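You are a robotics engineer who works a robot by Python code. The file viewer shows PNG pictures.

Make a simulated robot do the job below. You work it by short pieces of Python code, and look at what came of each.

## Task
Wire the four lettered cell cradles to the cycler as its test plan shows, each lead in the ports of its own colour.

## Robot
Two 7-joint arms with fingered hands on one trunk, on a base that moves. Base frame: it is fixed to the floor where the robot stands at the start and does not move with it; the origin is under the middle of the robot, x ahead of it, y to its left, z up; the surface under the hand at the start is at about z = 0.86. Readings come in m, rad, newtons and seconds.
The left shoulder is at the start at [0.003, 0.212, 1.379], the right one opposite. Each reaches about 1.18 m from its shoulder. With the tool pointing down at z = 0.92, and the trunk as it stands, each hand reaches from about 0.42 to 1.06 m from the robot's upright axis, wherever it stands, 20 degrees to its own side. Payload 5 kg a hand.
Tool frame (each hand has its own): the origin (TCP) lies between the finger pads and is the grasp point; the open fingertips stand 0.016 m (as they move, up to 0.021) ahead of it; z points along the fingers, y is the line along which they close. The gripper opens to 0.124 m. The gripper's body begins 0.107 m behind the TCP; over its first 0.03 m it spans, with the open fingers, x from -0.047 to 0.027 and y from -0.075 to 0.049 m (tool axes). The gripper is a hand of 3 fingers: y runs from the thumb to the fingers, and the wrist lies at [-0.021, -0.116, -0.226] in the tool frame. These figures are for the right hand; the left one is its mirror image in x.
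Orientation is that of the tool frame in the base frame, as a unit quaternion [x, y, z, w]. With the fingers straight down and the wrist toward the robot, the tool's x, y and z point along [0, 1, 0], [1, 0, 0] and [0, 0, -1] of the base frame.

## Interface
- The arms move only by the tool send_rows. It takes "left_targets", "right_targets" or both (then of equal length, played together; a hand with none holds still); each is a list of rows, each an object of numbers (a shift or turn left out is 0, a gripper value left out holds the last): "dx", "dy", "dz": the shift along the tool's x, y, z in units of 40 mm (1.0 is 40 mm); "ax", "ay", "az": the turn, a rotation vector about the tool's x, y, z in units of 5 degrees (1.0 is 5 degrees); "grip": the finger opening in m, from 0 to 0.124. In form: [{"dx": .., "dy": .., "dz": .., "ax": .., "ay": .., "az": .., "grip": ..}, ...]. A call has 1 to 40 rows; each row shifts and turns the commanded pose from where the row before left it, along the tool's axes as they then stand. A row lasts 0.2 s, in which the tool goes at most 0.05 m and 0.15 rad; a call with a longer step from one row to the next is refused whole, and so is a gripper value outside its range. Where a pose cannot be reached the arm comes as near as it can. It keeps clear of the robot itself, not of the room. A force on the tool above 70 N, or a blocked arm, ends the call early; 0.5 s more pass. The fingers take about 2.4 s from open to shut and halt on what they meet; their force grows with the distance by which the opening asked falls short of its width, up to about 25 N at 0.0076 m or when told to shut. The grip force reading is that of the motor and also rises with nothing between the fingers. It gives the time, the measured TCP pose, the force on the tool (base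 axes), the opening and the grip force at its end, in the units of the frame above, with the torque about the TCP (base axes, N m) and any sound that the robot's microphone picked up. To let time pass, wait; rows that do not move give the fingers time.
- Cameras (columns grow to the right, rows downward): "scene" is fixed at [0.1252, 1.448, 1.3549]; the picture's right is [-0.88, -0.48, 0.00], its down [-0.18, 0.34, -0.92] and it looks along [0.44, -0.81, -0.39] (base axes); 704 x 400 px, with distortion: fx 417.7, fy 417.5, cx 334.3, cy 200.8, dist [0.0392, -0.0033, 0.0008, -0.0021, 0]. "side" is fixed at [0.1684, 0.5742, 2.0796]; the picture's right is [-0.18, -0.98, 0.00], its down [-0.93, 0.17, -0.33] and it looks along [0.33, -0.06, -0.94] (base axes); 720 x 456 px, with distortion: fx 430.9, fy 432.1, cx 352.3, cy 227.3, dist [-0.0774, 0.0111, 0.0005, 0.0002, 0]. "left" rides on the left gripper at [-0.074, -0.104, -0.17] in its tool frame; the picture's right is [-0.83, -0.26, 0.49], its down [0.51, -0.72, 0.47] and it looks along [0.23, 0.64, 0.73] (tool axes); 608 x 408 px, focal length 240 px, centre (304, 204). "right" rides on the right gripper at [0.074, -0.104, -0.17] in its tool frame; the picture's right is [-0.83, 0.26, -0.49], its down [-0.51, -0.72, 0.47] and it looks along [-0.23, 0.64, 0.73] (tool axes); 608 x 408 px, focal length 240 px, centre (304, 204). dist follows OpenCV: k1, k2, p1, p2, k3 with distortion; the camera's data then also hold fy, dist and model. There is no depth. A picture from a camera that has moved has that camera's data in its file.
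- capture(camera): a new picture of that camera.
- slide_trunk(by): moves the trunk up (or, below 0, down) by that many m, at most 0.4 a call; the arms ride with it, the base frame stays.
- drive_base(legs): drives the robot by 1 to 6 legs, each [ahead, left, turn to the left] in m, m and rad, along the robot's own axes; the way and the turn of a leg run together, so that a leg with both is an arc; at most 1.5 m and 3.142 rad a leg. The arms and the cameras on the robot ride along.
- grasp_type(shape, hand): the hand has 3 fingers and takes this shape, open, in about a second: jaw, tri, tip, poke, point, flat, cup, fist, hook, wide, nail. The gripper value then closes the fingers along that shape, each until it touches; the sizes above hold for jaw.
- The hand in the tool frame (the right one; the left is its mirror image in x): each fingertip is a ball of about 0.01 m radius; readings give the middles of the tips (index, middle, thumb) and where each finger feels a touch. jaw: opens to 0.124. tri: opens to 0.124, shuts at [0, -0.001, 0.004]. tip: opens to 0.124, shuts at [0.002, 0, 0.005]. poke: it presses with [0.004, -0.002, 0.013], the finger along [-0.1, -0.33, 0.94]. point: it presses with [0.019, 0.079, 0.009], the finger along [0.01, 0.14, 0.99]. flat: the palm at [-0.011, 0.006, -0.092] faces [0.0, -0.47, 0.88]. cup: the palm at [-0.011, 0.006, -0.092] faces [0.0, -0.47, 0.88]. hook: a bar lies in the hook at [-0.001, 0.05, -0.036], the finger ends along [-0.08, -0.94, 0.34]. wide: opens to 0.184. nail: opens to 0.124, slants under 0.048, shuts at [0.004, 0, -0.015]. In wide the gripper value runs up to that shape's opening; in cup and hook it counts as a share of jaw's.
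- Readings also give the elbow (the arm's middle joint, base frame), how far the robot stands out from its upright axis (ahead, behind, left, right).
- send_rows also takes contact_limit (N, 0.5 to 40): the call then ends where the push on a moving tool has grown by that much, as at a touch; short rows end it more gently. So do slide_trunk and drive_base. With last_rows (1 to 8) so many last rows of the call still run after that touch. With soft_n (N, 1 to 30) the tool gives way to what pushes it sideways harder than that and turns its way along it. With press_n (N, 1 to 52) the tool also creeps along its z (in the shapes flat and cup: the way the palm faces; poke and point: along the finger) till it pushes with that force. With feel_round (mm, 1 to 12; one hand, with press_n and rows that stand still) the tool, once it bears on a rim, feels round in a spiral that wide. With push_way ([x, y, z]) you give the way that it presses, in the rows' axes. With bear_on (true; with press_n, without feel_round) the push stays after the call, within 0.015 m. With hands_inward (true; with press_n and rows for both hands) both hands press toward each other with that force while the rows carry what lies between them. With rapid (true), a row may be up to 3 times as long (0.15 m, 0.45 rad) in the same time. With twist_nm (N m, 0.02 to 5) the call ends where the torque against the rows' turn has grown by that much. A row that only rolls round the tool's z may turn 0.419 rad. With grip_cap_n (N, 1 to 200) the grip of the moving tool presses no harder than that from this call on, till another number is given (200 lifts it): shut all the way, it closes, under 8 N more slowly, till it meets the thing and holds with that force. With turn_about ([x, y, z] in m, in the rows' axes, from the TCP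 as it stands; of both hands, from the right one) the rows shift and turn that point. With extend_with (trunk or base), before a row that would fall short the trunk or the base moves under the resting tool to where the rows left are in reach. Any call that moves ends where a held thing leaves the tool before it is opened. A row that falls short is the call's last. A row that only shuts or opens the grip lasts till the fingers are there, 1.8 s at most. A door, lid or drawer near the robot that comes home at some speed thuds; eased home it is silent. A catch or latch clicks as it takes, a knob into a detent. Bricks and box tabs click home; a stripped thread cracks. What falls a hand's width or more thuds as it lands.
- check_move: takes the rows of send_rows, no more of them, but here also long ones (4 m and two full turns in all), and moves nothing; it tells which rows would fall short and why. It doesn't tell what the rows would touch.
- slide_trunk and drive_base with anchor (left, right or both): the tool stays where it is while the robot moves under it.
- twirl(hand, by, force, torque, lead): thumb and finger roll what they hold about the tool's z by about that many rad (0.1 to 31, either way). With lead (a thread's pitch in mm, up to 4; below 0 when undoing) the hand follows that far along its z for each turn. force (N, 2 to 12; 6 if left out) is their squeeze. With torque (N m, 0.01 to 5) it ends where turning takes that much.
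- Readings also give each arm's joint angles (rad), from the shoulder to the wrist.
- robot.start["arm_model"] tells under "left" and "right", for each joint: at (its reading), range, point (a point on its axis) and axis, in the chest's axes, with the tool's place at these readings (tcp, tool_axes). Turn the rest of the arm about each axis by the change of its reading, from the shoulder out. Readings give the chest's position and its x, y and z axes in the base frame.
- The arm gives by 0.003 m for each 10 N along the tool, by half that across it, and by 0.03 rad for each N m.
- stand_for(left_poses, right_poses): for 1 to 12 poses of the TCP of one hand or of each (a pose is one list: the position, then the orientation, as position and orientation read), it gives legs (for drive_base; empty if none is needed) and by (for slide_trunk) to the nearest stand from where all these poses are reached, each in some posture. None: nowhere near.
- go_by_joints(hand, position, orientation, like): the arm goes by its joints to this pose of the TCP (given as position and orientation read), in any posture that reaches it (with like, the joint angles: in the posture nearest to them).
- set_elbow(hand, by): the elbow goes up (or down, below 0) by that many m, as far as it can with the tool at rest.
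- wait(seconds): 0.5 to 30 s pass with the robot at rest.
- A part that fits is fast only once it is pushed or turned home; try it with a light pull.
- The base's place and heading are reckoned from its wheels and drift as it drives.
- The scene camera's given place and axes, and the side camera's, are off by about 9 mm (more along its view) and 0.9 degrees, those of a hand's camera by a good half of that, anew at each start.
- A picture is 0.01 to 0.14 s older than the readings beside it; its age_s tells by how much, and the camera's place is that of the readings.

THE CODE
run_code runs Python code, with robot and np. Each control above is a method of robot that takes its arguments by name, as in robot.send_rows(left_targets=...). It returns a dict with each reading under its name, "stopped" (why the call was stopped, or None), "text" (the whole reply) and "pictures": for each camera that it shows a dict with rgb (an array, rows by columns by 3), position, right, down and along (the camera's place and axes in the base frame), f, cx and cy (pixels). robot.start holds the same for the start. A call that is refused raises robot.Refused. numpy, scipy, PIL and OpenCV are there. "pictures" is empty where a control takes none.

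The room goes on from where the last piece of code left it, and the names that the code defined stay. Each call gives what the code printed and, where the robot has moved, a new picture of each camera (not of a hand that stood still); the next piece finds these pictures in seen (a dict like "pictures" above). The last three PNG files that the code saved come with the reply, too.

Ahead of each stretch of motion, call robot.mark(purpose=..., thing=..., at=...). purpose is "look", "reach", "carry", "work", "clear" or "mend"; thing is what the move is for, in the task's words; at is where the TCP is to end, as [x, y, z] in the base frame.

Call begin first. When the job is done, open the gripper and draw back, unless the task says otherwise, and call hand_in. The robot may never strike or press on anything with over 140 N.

Request:
begin()

```text
The code runs in /workdir/runs/start0.
t: 0.0
left_position: [0.4743, 0.5824, 1.2746]
left_orientation: [0.708, 0.706, 0.0, 0.0]
left_force: [0.1, -0.2, -0.1]
left_moment: [0.03, -0.03, -0.02]
left_grip_width: 0.1237
left_grasp_force: 0.0
left_shape: jaw
left_fingertips: [[-0.0089, 0.0711, 0.0037], [0.0157, 0.0709, 0.0052], [0.0003, -0.0721, 0.0021]]
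left_joint angles: [-0.038, 1.227, 0.728, 2.04, 1.314, -1.587, 0.229]
left_elbow: [0.0072, 0.6716, 1.237]
right_position: [0.5041, 0.0724, 1.2868]
right_orientation: [0.707, 0.707, 0.0, 0.001]
right_force: [-0.2, 0.7, 0.6]
right_moment: [0.0, 0.01, -0.01]
right_grip_width: 0.1238
right_grasp_force: 0.1
right_shape: jaw
right_fingertips: [[0.0085, 0.0704, 0.003], [-0.016, 0.0716, 0.0044], [-0.0001, -0.072, 0.0021]]
right_joint angles: [2.953, -0.023, -2.478, 2.196, -1.388, 0.524, -1.34]
right_elbow: [0.1772, -0.1803, 1.8231]
trunk travel left (down, up): [-0.563, 0.0]
robot x, y, heading: [0.0, -0.0031, 0.003]
stands out: [0.599, 0.26, 0.751, 0.289]
chest position: [-0.0152, -0.0007, 1.3823]
chest axes: [[0.9931, 0.0, -0.1172], [0.0, 1.0, 0.0], [0.1172, 0.0, 0.9931]]
at 0 s; pictures: scene, right, left, side
```

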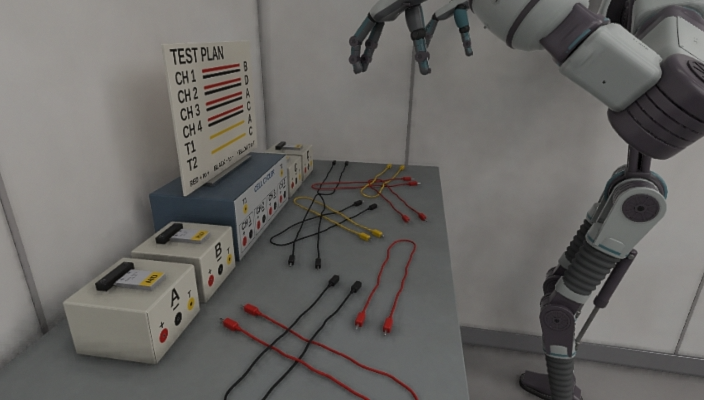

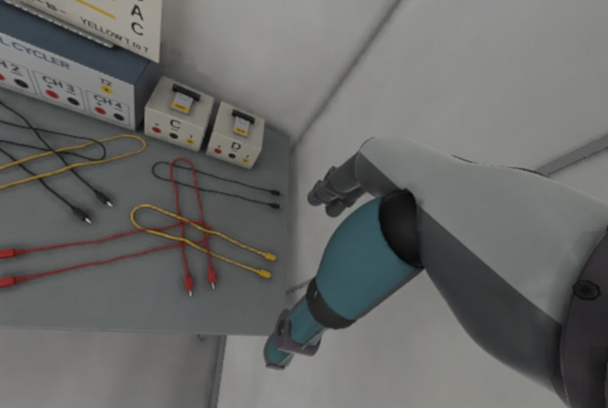

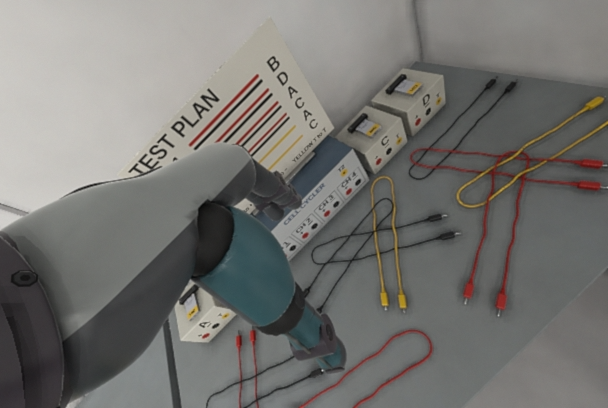

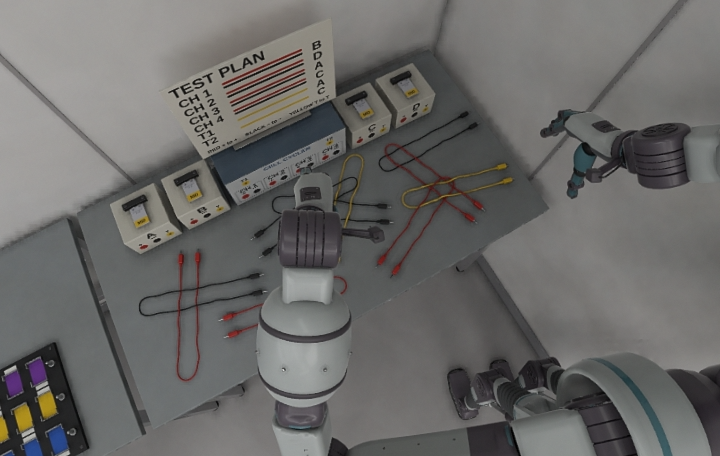

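```python
import numpy as np, cv2, os, json
from PIL import Image
st = robot.start
print(st.keys())
for k,v in st['pictures'].items():
    print(k, {a:(b if a!='rgb' else b.shape) for a,b in v.items()})
print(st['arm_model'])
def up(p, name, box=None, s=3):
    im = p['rgb'] if isinstance(p, dict) else p
    if box is not None:
        x0,y0,x1,y1 = box
        im = im[y0:y1,x0:x1]
    im = cv2.resize(np.ascontiguousarray(im), None, fx=s, fy=s, interpolation=cv2.INTER_CUBIC)
    Image.fromarray(im).save(name)
P0 = st['pictures']
up(P0['side'],'side.png',(80,0,560,420),3)
up(P0['scene'],'scene.png',(40,20,480,400),3)
up(P0['left'],'left.png',(120,0,608,408),3)
print(os.getcwd(), os.listdir('.'))
```

```text
dict_keys(['stopped', 'text', 't', 'left_position', 'left_orientation', 'left_force', 'left_moment', 'left_grip_width', 'left_grasp_force', 'left_shape', 'left_fingertips', 'left_joint angles', 'left_elbow', 'right_position', 'right_orientation', 'right_force', 'right_moment', 'right_grip_width', 'right_grasp_force', 'right_shape', 'right_fingertips', 'right_joint angles', 'right_elbow', 'trunk travel left (down, up)', 'robot x, y, heading', 'stands out', 'chest position', 'chest axes', 'pictures', 'arm_model'])
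scene {'position': array([0.1252, 1.448 , 1.3549]), 'right': array([-0.8791, -0.4765,  0.    ]), 'down': array([-0.1838,  0.3392, -0.9226]), 'along': array([ 0.4397, -0.8111, -0.3858]), 'f': 417.7, 'cx': 334.3, 'cy': 200.8, 'fy': 417.5, 'dist': array([ 0.0392, -0.0033,  0.0008, -0.0021,  0.    ]), 'model': 'radial', 'age_s': 0.074, 'rgb': (400, 704, 3)}
right {'position': array([0.4002, 0.1446, 1.4567]), 'right': array([ 0.2619, -0.8298,  0.4927]), 'down': array([-0.7216, -0.5074, -0.4709]), 'along': array([ 0.6408, -0.2323, -0.7317]), 'f': 240.2, 'cx': 304.0, 'cy': 204.0, 'age_s': 0.029, 'rgb': (408, 608, 3)}
left {'position': array([0.3718, 0.508 , 1.4454]), 'right': array([-0.261 , -0.83  , -0.4929]), 'down': array([-0.721 ,  0.507 , -0.4724]), 'along': array([ 0.6419,  0.232 , -0.7308]), 'f': 240.2, 'cx': 304.0, 'cy': 204.0, 'age_s': 0.024, 'rgb': (408, 608, 3)}
side {'position': array([0.1684, 0.5742, 2.0796]), 'right': array([-0.1823, -0.9832,  0.    ]), 'down': array([-0.9268,  0.1718, -0.334 ]), 'along': array([ 0.3284, -0.0609, -0.9426]), 'f': 430.9, 'cx': 352.3, 'cy': 227.3, 'fy': 432.1, 'dist': array([-0.0774,  0.0111,  0.0005,  0.0002,  0.    ]), 'model': 'radial', 'age_s': 0.066, 'rgb': (456, 720, 3)}
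{'left': {'at': [-0.03857, 1.22714, 0.72833, 2.04081, 1.31388, -1.5872, 0.22811], 'range': [[-1.15192, 2.96706], [-0.40143, 2.56563], [-2.56563, 2.56563], [0.03491, 2.51327], [-2.86234, 2.86234], [-2.00713, 2.00713], [-3.00197, 3.00197]], 'point': [[0.02, 0.1279, 0.0], [0.02, 0.2117, 0.0], [0.0181, 0.3469, -0.0483], [0.0414, 0.6702, -0.1396], [0.1514, 0.672, -0.0439], [0.3592, 0.604, 0.1619], [0.3973, 0.6039, 0.1221]], 'axis': [[0.0, -1.0, 0.0], [0.9993, 0.0, -0.0385], [0.013, -0.9415, 0.3367], [0.638, -0.2515, -0.7278], [-0.6923, 0.2265, -0.6851], [-0.1639, -0.974, -0.1564], [-0.6913, 0.0004, 0.7225]], 'slides': [False, False, False, False, False, False, False], 'tcp': [0.5007, 0.5825, -0.0485], 'tool_axes': [[0.0005, 1.0, 0.0], [0.9931, -0.0005, 0.1173], [0.1173, -0.0001, -0.9931]]}, 'right': {'at': [2.9538, -0.02251, -2.47749, 2.1958, -1.38736, 0.52325, -1.34006], 'range': [[-1.15192, 2.96706], [-0.40143, 2.56563], [-2.56563, 2.56563], [0.03491, 2.51327], [-2.86234, 2.86234], [-2.00713, 2.00713], [-3.00197, 3.00197]], 'point': [[0.02, -0.128, 0.0], [0.02, -0.2117, 0.0], [0.0468, -0.2085, 0.141], [0.1369, -0.1789, 0.4641], [0.2315, -0.0965, 0.3897], [0.3865, 0.0496, 0.1781], [0.4245, 0.0496, 0.1383]], 'axis': [[0.0, -1.0, 0.0], [0.9824, 0.0, -0.1867], [0.1866, 0.0225, 0.9822], [-0.6088, 0.7873, 0.0977], [0.5162, 0.4866, -0.7049], [-0.7034, -0.2287, -0.673], [0.6913, 0.0, -0.7226]], 'slides': [False, False, False, False, False, False, False], 'tcp': [0.5279, 0.071, -0.0323], 'tool_axes': [[0.0, 1.0, 0.0], [0.9931, 0.0, 0.1172], [0.1172, 0.0, -0.9931]]}}
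/workdir/runs/start0 ['now.json', '.link', '.new', '.mark', 'scene.png', '.shown', 'printed.txt', 'left.png', 'pics', 'side.png']
at 0 s; pictures: side.png, scene.png, left.png
```

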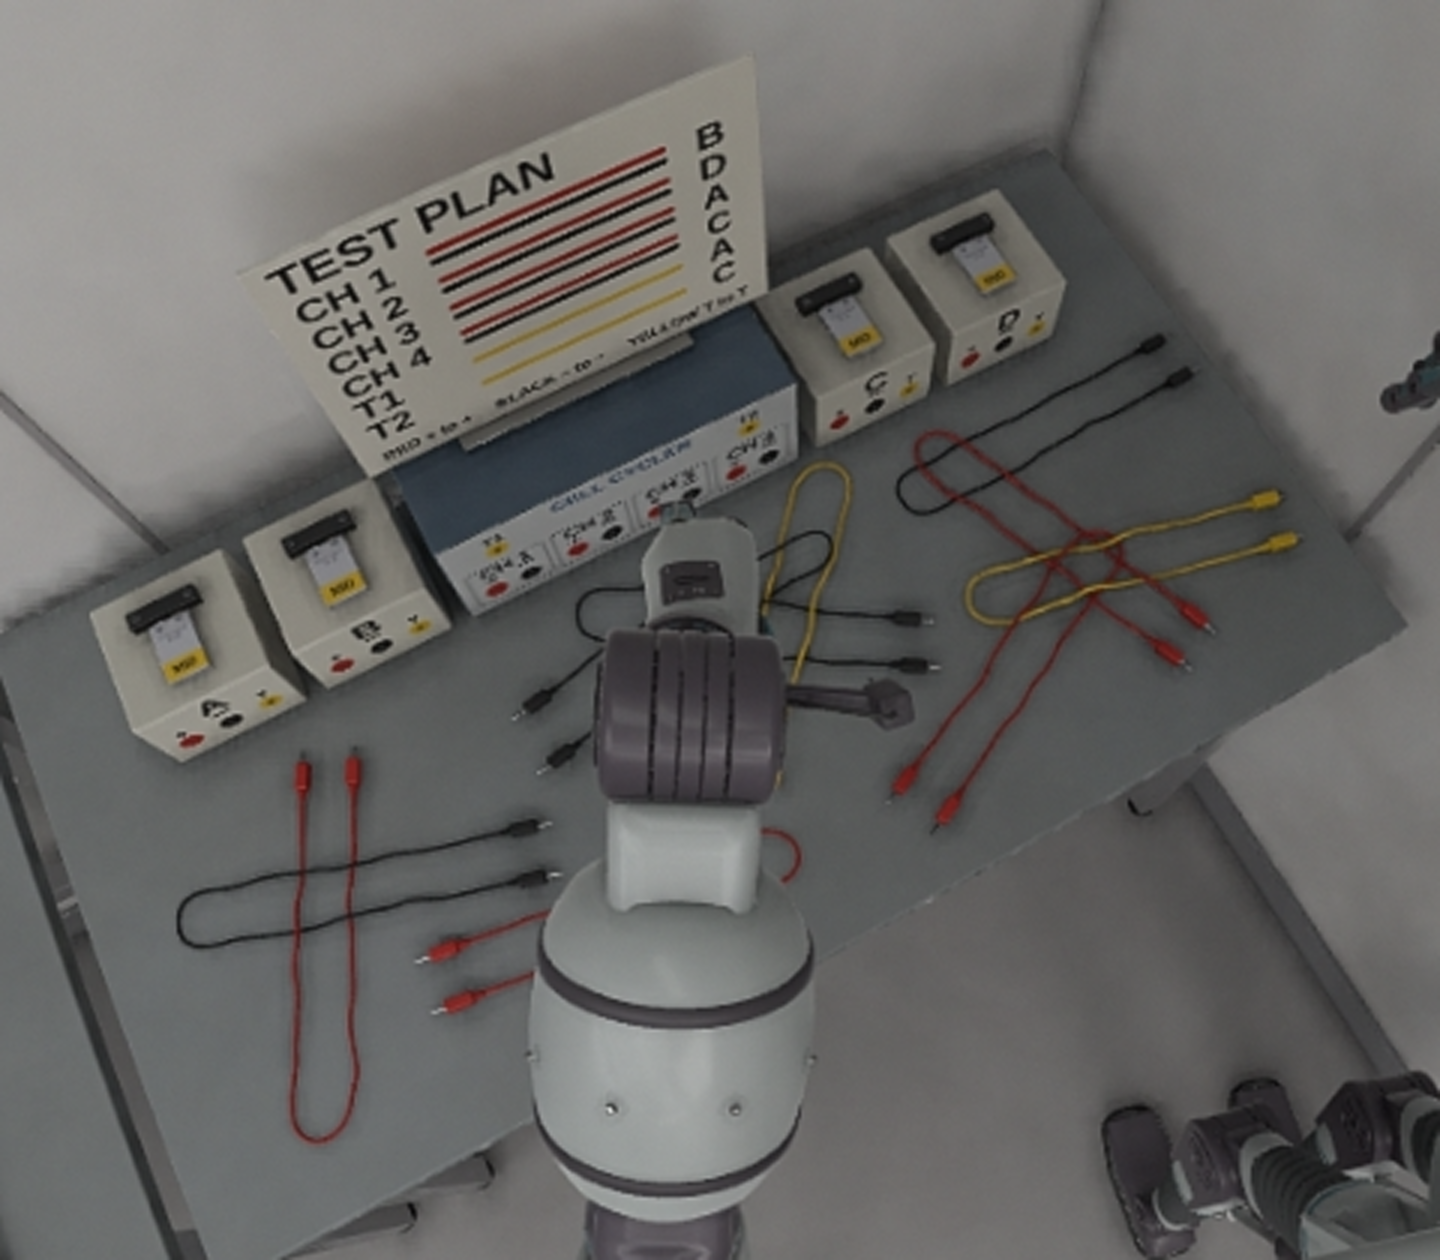

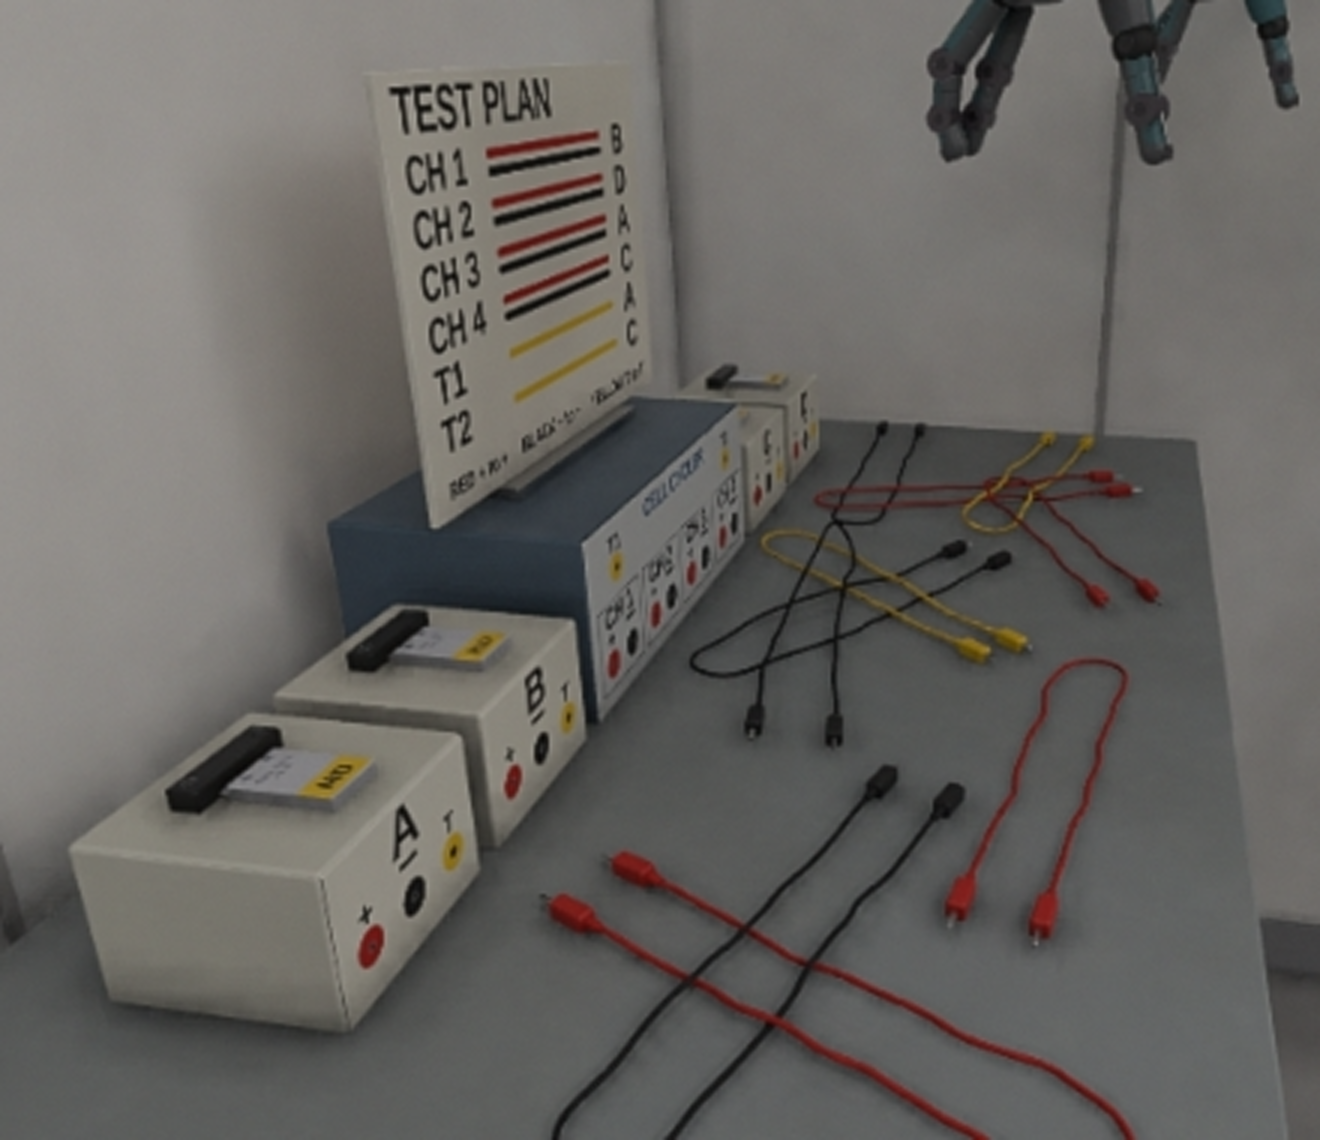

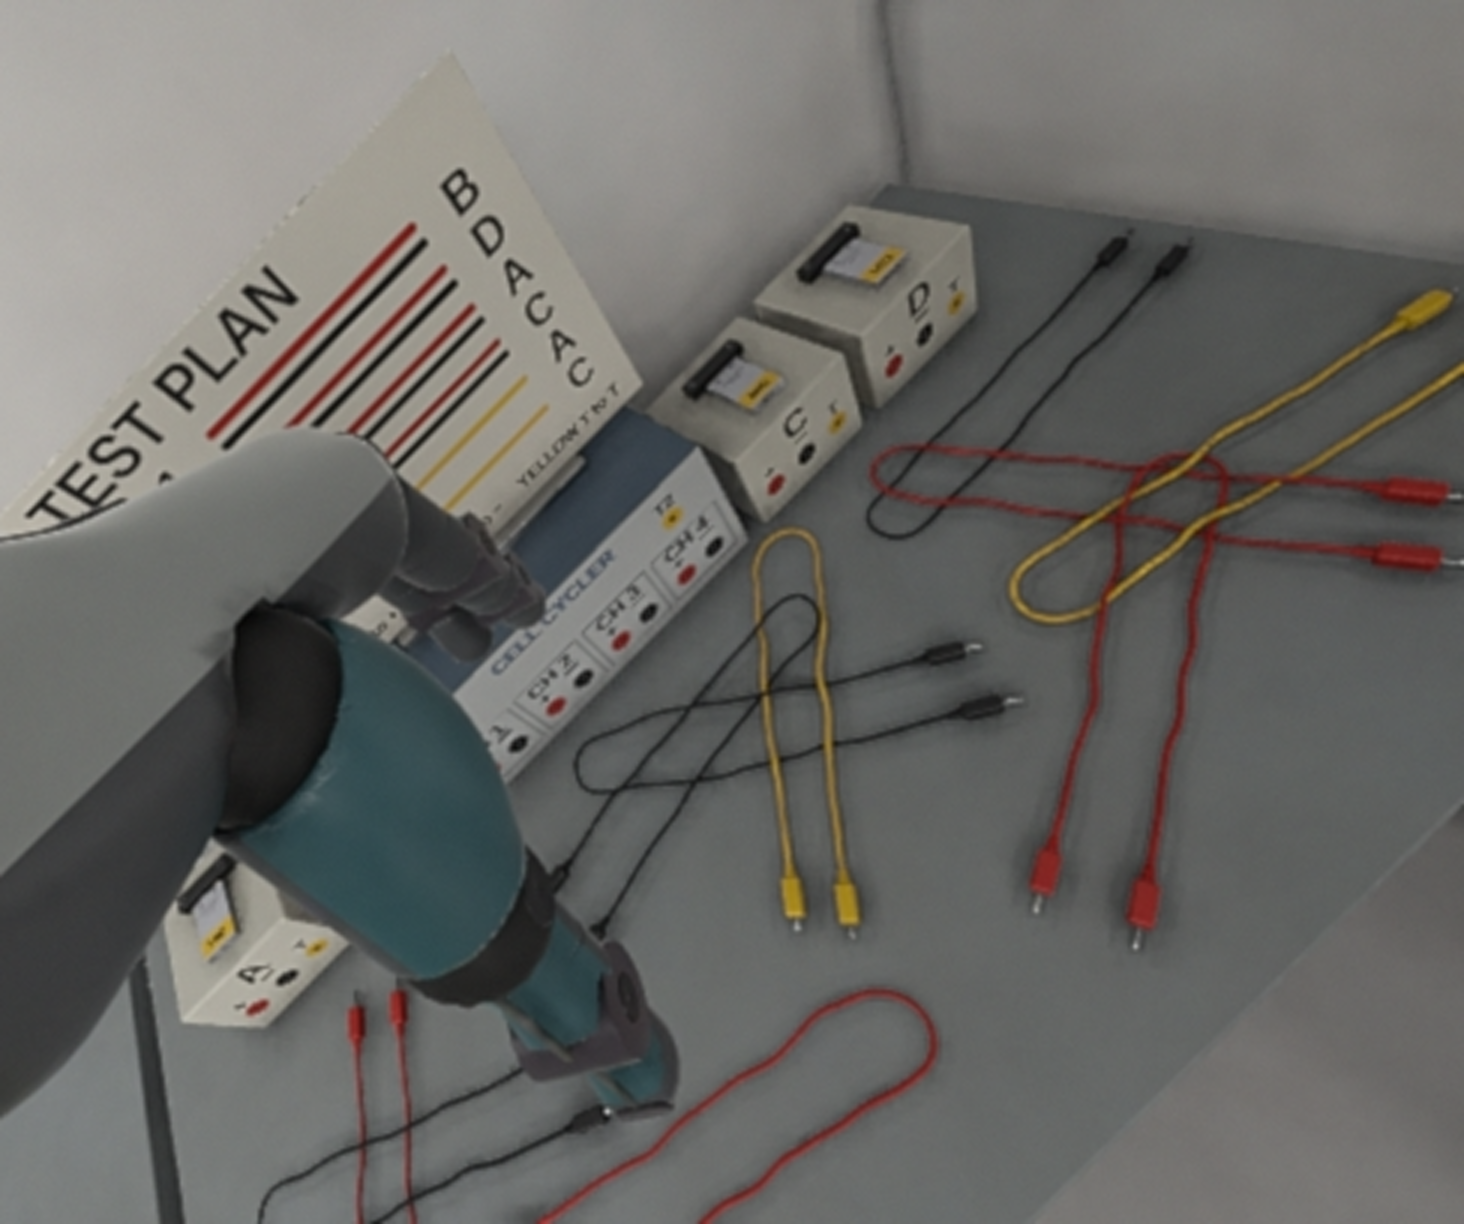

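```python
from scipy.spatial.transform import Rotation as Rot
from scipy.optimize import least_squares
import time
def cap(cam, n=1):
    ims=[]
    for i in range(n):
        r = robot.capture(camera=cam)
        p = r['pictures'][cam]
        ims.append(p['rgb'].astype(np.float32))
    p = dict(p); p['rgb'] = np.clip(np.mean(ims,0)+0.5,0,255).astype(np.uint8)
    return p
def camR(p):
    R = np.array([p['right'],p['down'],p['along']],float)
    u,s,vt = np.linalg.svd(R); return u@vt
def Kd(p):
    K = np.array([[p['f'],0,p['cx']],[0,p.get('fy',p['f']),p['cy']],[0,0,1.]])
    return K, np.array(p.get('dist',np.zeros(5)),float)
def proj(p, X):
    X = np.atleast_2d(np.array(X,float))
    Xc = (X-np.array(p['position']))@camR(p).T
    K,d = Kd(p)
    uv,_ = cv2.projectPoints(Xc, np.zeros(3), np.zeros(3), K, d)
    return uv[:,0,:]
def ray(p, uv):
    K,d = Kd(p)
    n = cv2.undistortPoints(np.array(uv,float).reshape(-1,1,2),K,d)[:,0,:]
    v = np.c_[n,np.ones(len(n))]@camR(p)
    return v/np.linalg.norm(v,axis=1,keepdims=True)
def onz(p, uv, z):
    v = ray(p,uv); o=np.array(p['position'])
    return o+v*((z-o[2])/v[:,2])[:,None]
A0 = {c:cap(c,6) for c in ['scene','side','left','right']}
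print(robot.capture(camera='side')['text'])
def grid(p, name, box=None, s=4, step=10, gain=1.3, pts=None):
    im = p['rgb'] if isinstance(p, dict) else p
    if box is None: box=(0,0,im.shape[1],im.shape[0])
    x0,y0,x1,y1 = [int(b) for b in box]
    x0=max(x0,0);y0=max(y0,0);x1=min(x1,im.shape[1]);y1=min(y1,im.shape[0])
    im = np.clip(im[y0:y1,x0:x1].astype(float)*gain,0,255).astype(np.uint8)
    im = cv2.resize(im, None, fx=s, fy=s, interpolation=cv2.INTER_CUBIC)
    if step:
        for x in range((x0//step+1)*step,x1,step):
            X=int((x-x0+0.5)*s); cv2.line(im,(X,0),(X,8),(0,255,255),1)
            if x%(2*step)==0: cv2.putText(im,str(x),(X-14,22),0,0.45,(0,255,255),1)
        for y in range((y0//step+1)*step,y1,step):
            Y=int((y-y0+0.5)*s); cv2.line(im,(0,Y),(8,Y),(0,255,255),1)
            if y%(2*step)==0: cv2.putText(im,str(y),(10,Y+5),0,0.45,(0,255,255),1)
    if pts is not None:
        for q in pts:
            cv2.drawMarker(im,(int(round((q[0]-x0+0.5)*s-0.5)),int(round((q[1]-y0+0.5)*s-0.5))),(0,255,0),cv2.MARKER_CROSS,7,1)
    if name: Image.fromarray(im).save(name)
    return im
grid(A0['right'],'a.png',(0,40,300,340),5)
grid(A0['scene'],'b.png',(130,130,330,370),6)
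grid(A0['side'],'c.png',(120,90,460,270),5)
```

```text
taken
at 0 s; pictures: a.png, b.png, c.png
```

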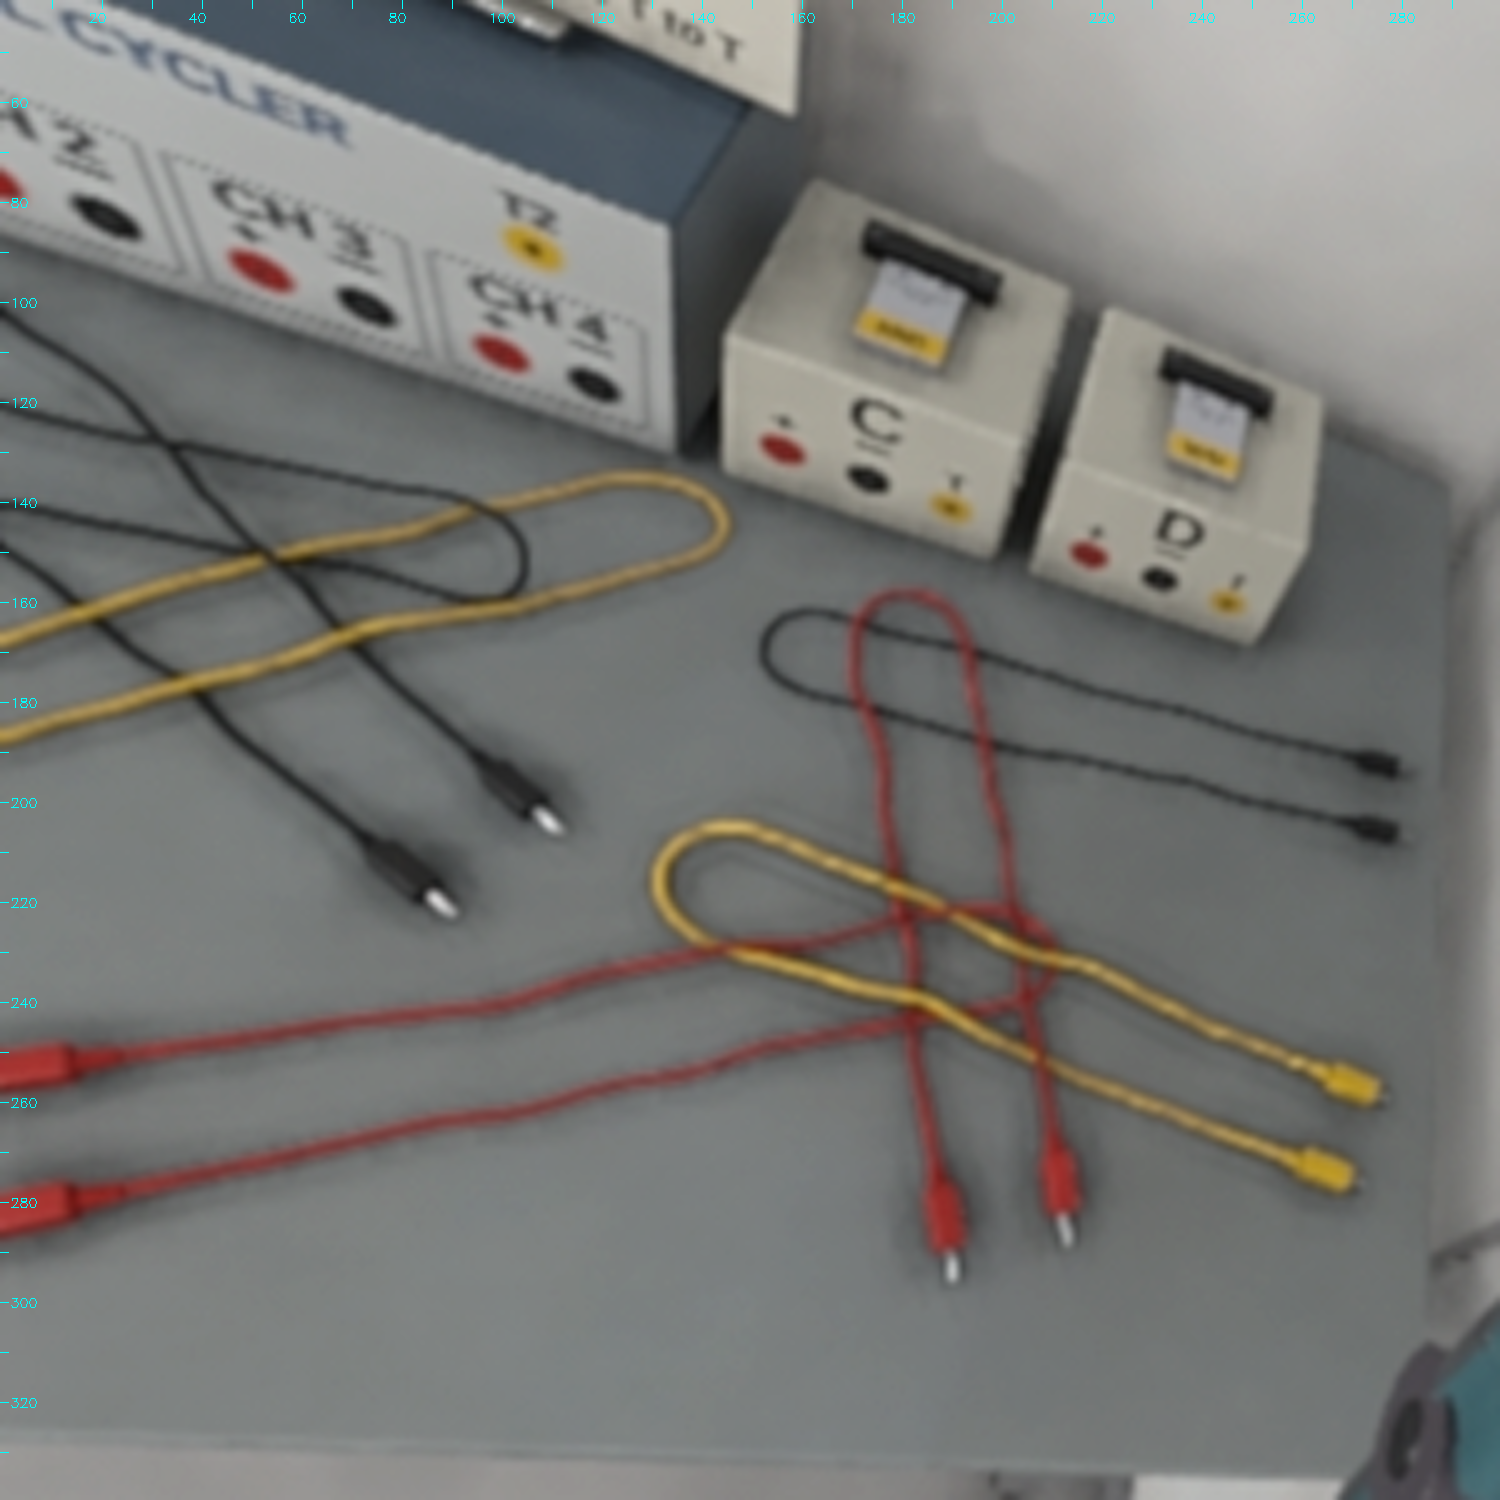

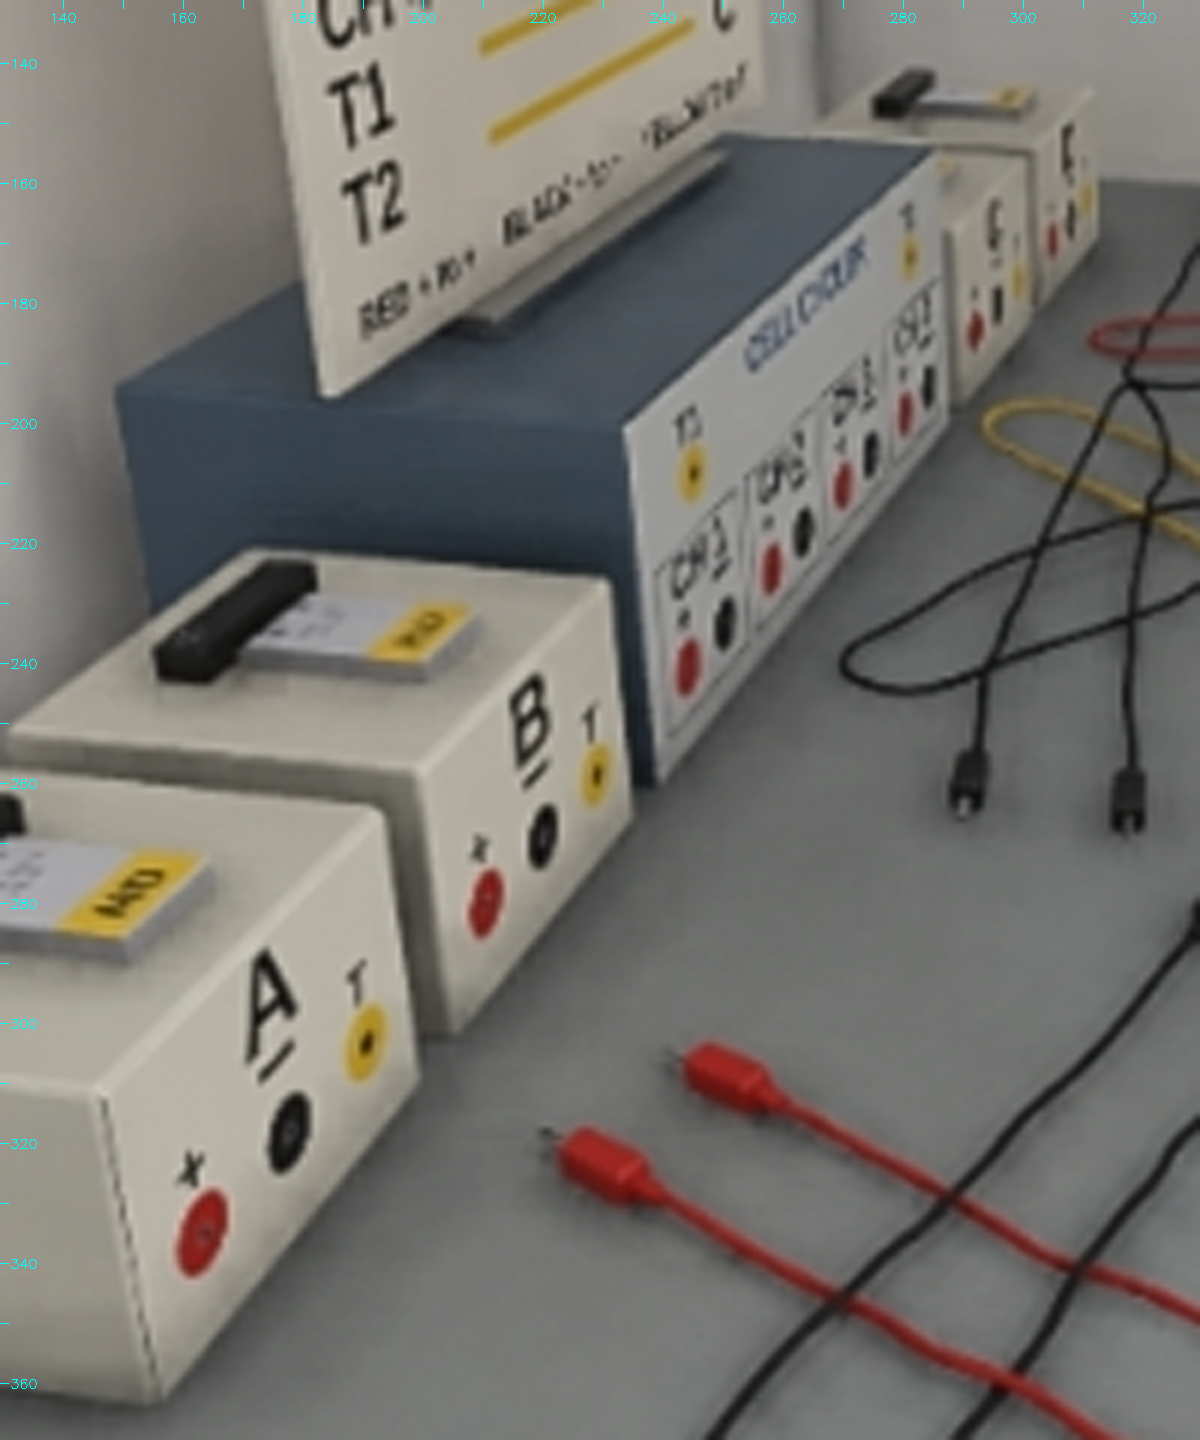

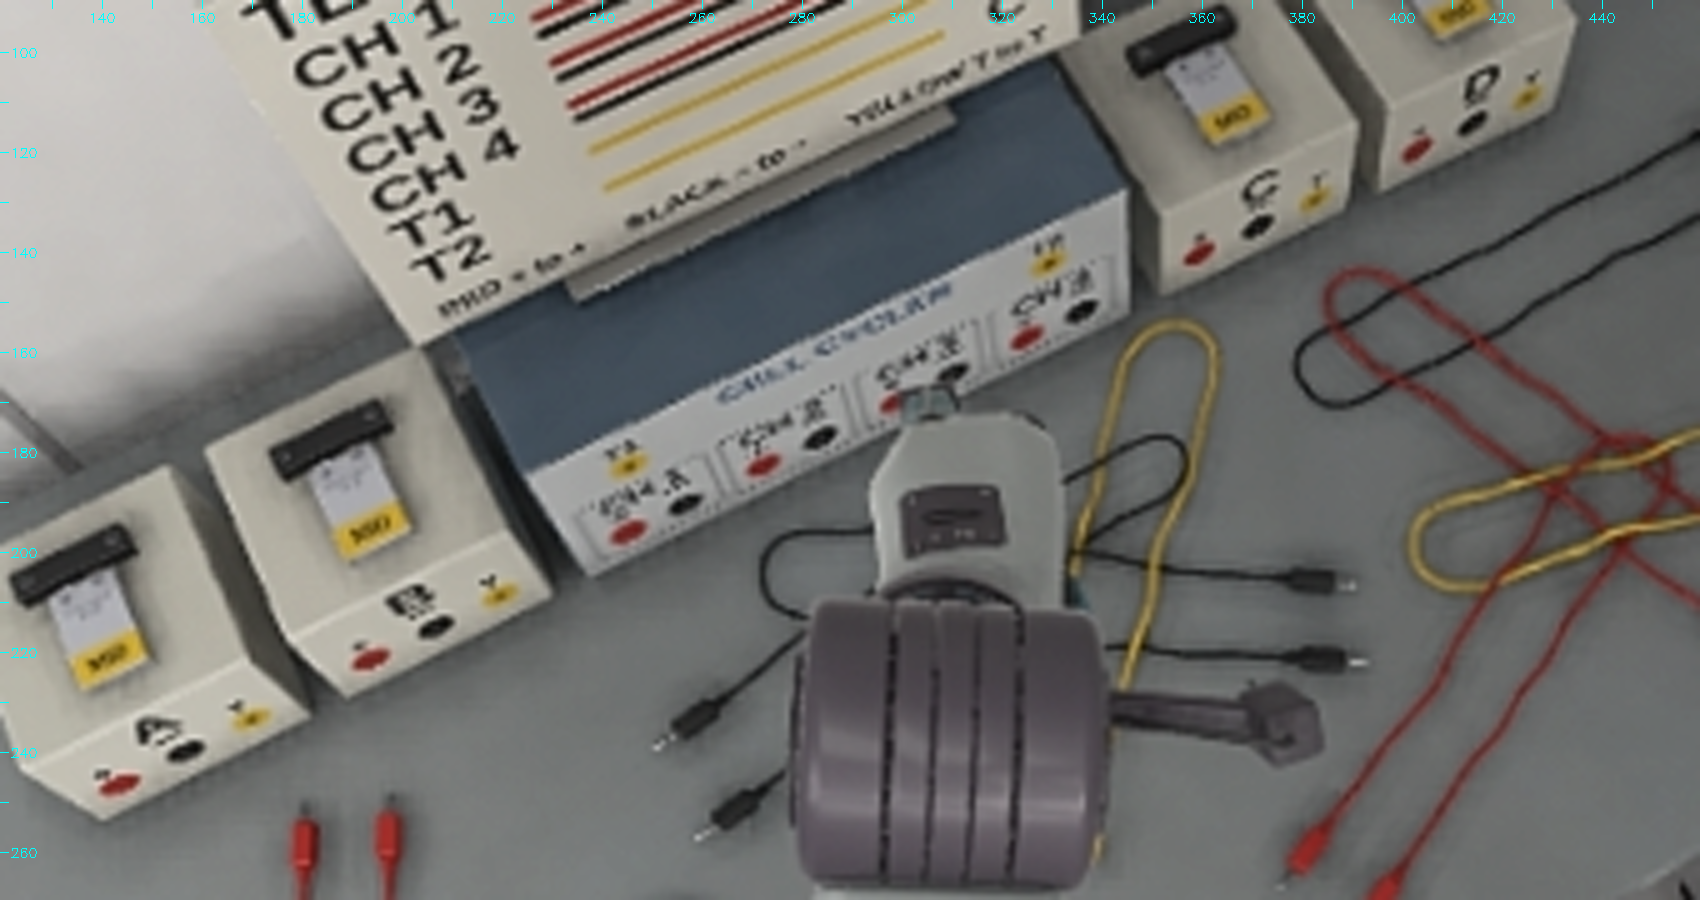

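```python
raw = {
'side':(120,90,5,{'A+':(119,784),'A-':(186,750),'AT':(251,718),'B+':(370,659),'B-':(435,626),'BT':(499,594),'1+':(628,532),'1-':(685,503),'2+':(763,465),'2-':(820,437),'4+':(1027,337),'4-':(1081,311),'T1':(629,465),'T2':(1049,262),'C+':(1199,253),'C-':(1258,225),'CT':(1315,198),'D+':(1416,150),'D-':(1472,123),'DT':(1527,97)}),
'scene':(130,130,6,{'A+':(203,1232),'A-':(290,1132),'AT':(365,1042),'B+':(486,903),'B-':(543,836),'BT':(596,775),'1+':(687,667),'1-':(724,623),'2+':(771,569),'2-':(803,531),'3+':(843,485),'3-':(871,453),'4+':(905,413),'4-':(929,386),'T1':(692,472),'T2':(910,257),'C+':(975,329),'C-':(997,304),'CT':(1019,279),'D+':(1052,241),'D-':(1070,221),'DT':(1087,201)}),
'right':(0,40,5,{'2-':(106,218),'3+':(262,270),'3-':(367,307),'4+':(502,353),'4-':(594,384),'T2':(533,248),'C+':(782,449),'C-':(868,479),'CT':(951,507),'D+':(1089,555),'D-':(1160,579),'DT':(1227,602)}),
'left':(120,0,3,{'A+':(258,1007),'A-':(288,976),'AT':(317,946),'1-':(518,744),'2+':(556,706),'2-':(584,678),'3+':(621,640),'3-':(649,612),'4+':(687,574),'4-':(714,546),'T2':(673,518),'C+':(776,484),'C-':(807,453),'CT':(837,422),'D+':(893,366),'D-':(924,335),'DT':(956,303)})}
obs0={}
for c,(x0,y0,s,d) in raw.items():
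    obs0[c]={k:np.array([x0+(v[0]+0.5)/s-0.5,y0+(v[1]+0.5)/s-0.5]) for k,v in d.items()}
def tri(pl):
    Aa=np.zeros((3,3));b=np.zeros(3)
    for p,uv in pl:
        v=ray(p,uv)[0];M=np.eye(3)-np.outer(v,v);Aa+=M;b+=M@np.array(p['position'])
    return np.linalg.solve(Aa,b)
names=list(obs0['scene'].keys())
X0={k:tri([(A0[c],obs0[c][k]) for c in obs0 if k in obs0[c]]) for k in names}
for k in names: print(k,X0[k].round(4))
grid(A0['side'],'a.png',(120,200,300,400),7)
grid(A0['side'],'b.png',(360,90,540,290),7)
grid(A0['scene'],'c.png',(200,140,460,350),6)
```

```text
A+ [0.6253 1.104  0.8968]
A- [0.6387 1.0637 0.8967]
AT [0.6513 1.0243 0.8974]
B+ [0.6768 0.9516 0.8978]
B- [0.69   0.9116 0.8975]
BT [0.7026 0.8719 0.8975]
1+ [0.7283 0.792  0.8968]
1- [0.7369 0.758  0.8984]
2+ [0.7529 0.7088 0.898 ]
2- [0.7655 0.6715 0.8955]
3+ [0.7771 0.6218 0.8951]
3- [0.7882 0.5858 0.8952]
4+ [0.8092 0.5375 0.8953]
4- [0.8209 0.5019 0.8953]
T1 [0.7337 0.7732 0.9712]
T2 [0.8148 0.5193 0.9684]
C+ [0.8472 0.4226 0.8952]
C- [0.8601 0.3828 0.8949]
CT [0.8727 0.3433 0.8953]
D+ [0.8971 0.2717 0.8934]
D- [0.9104 0.2318 0.8929]
DT [0.9232 0.192  0.893 ]
at 0 s; pictures: a.png, b.png, c.png
```

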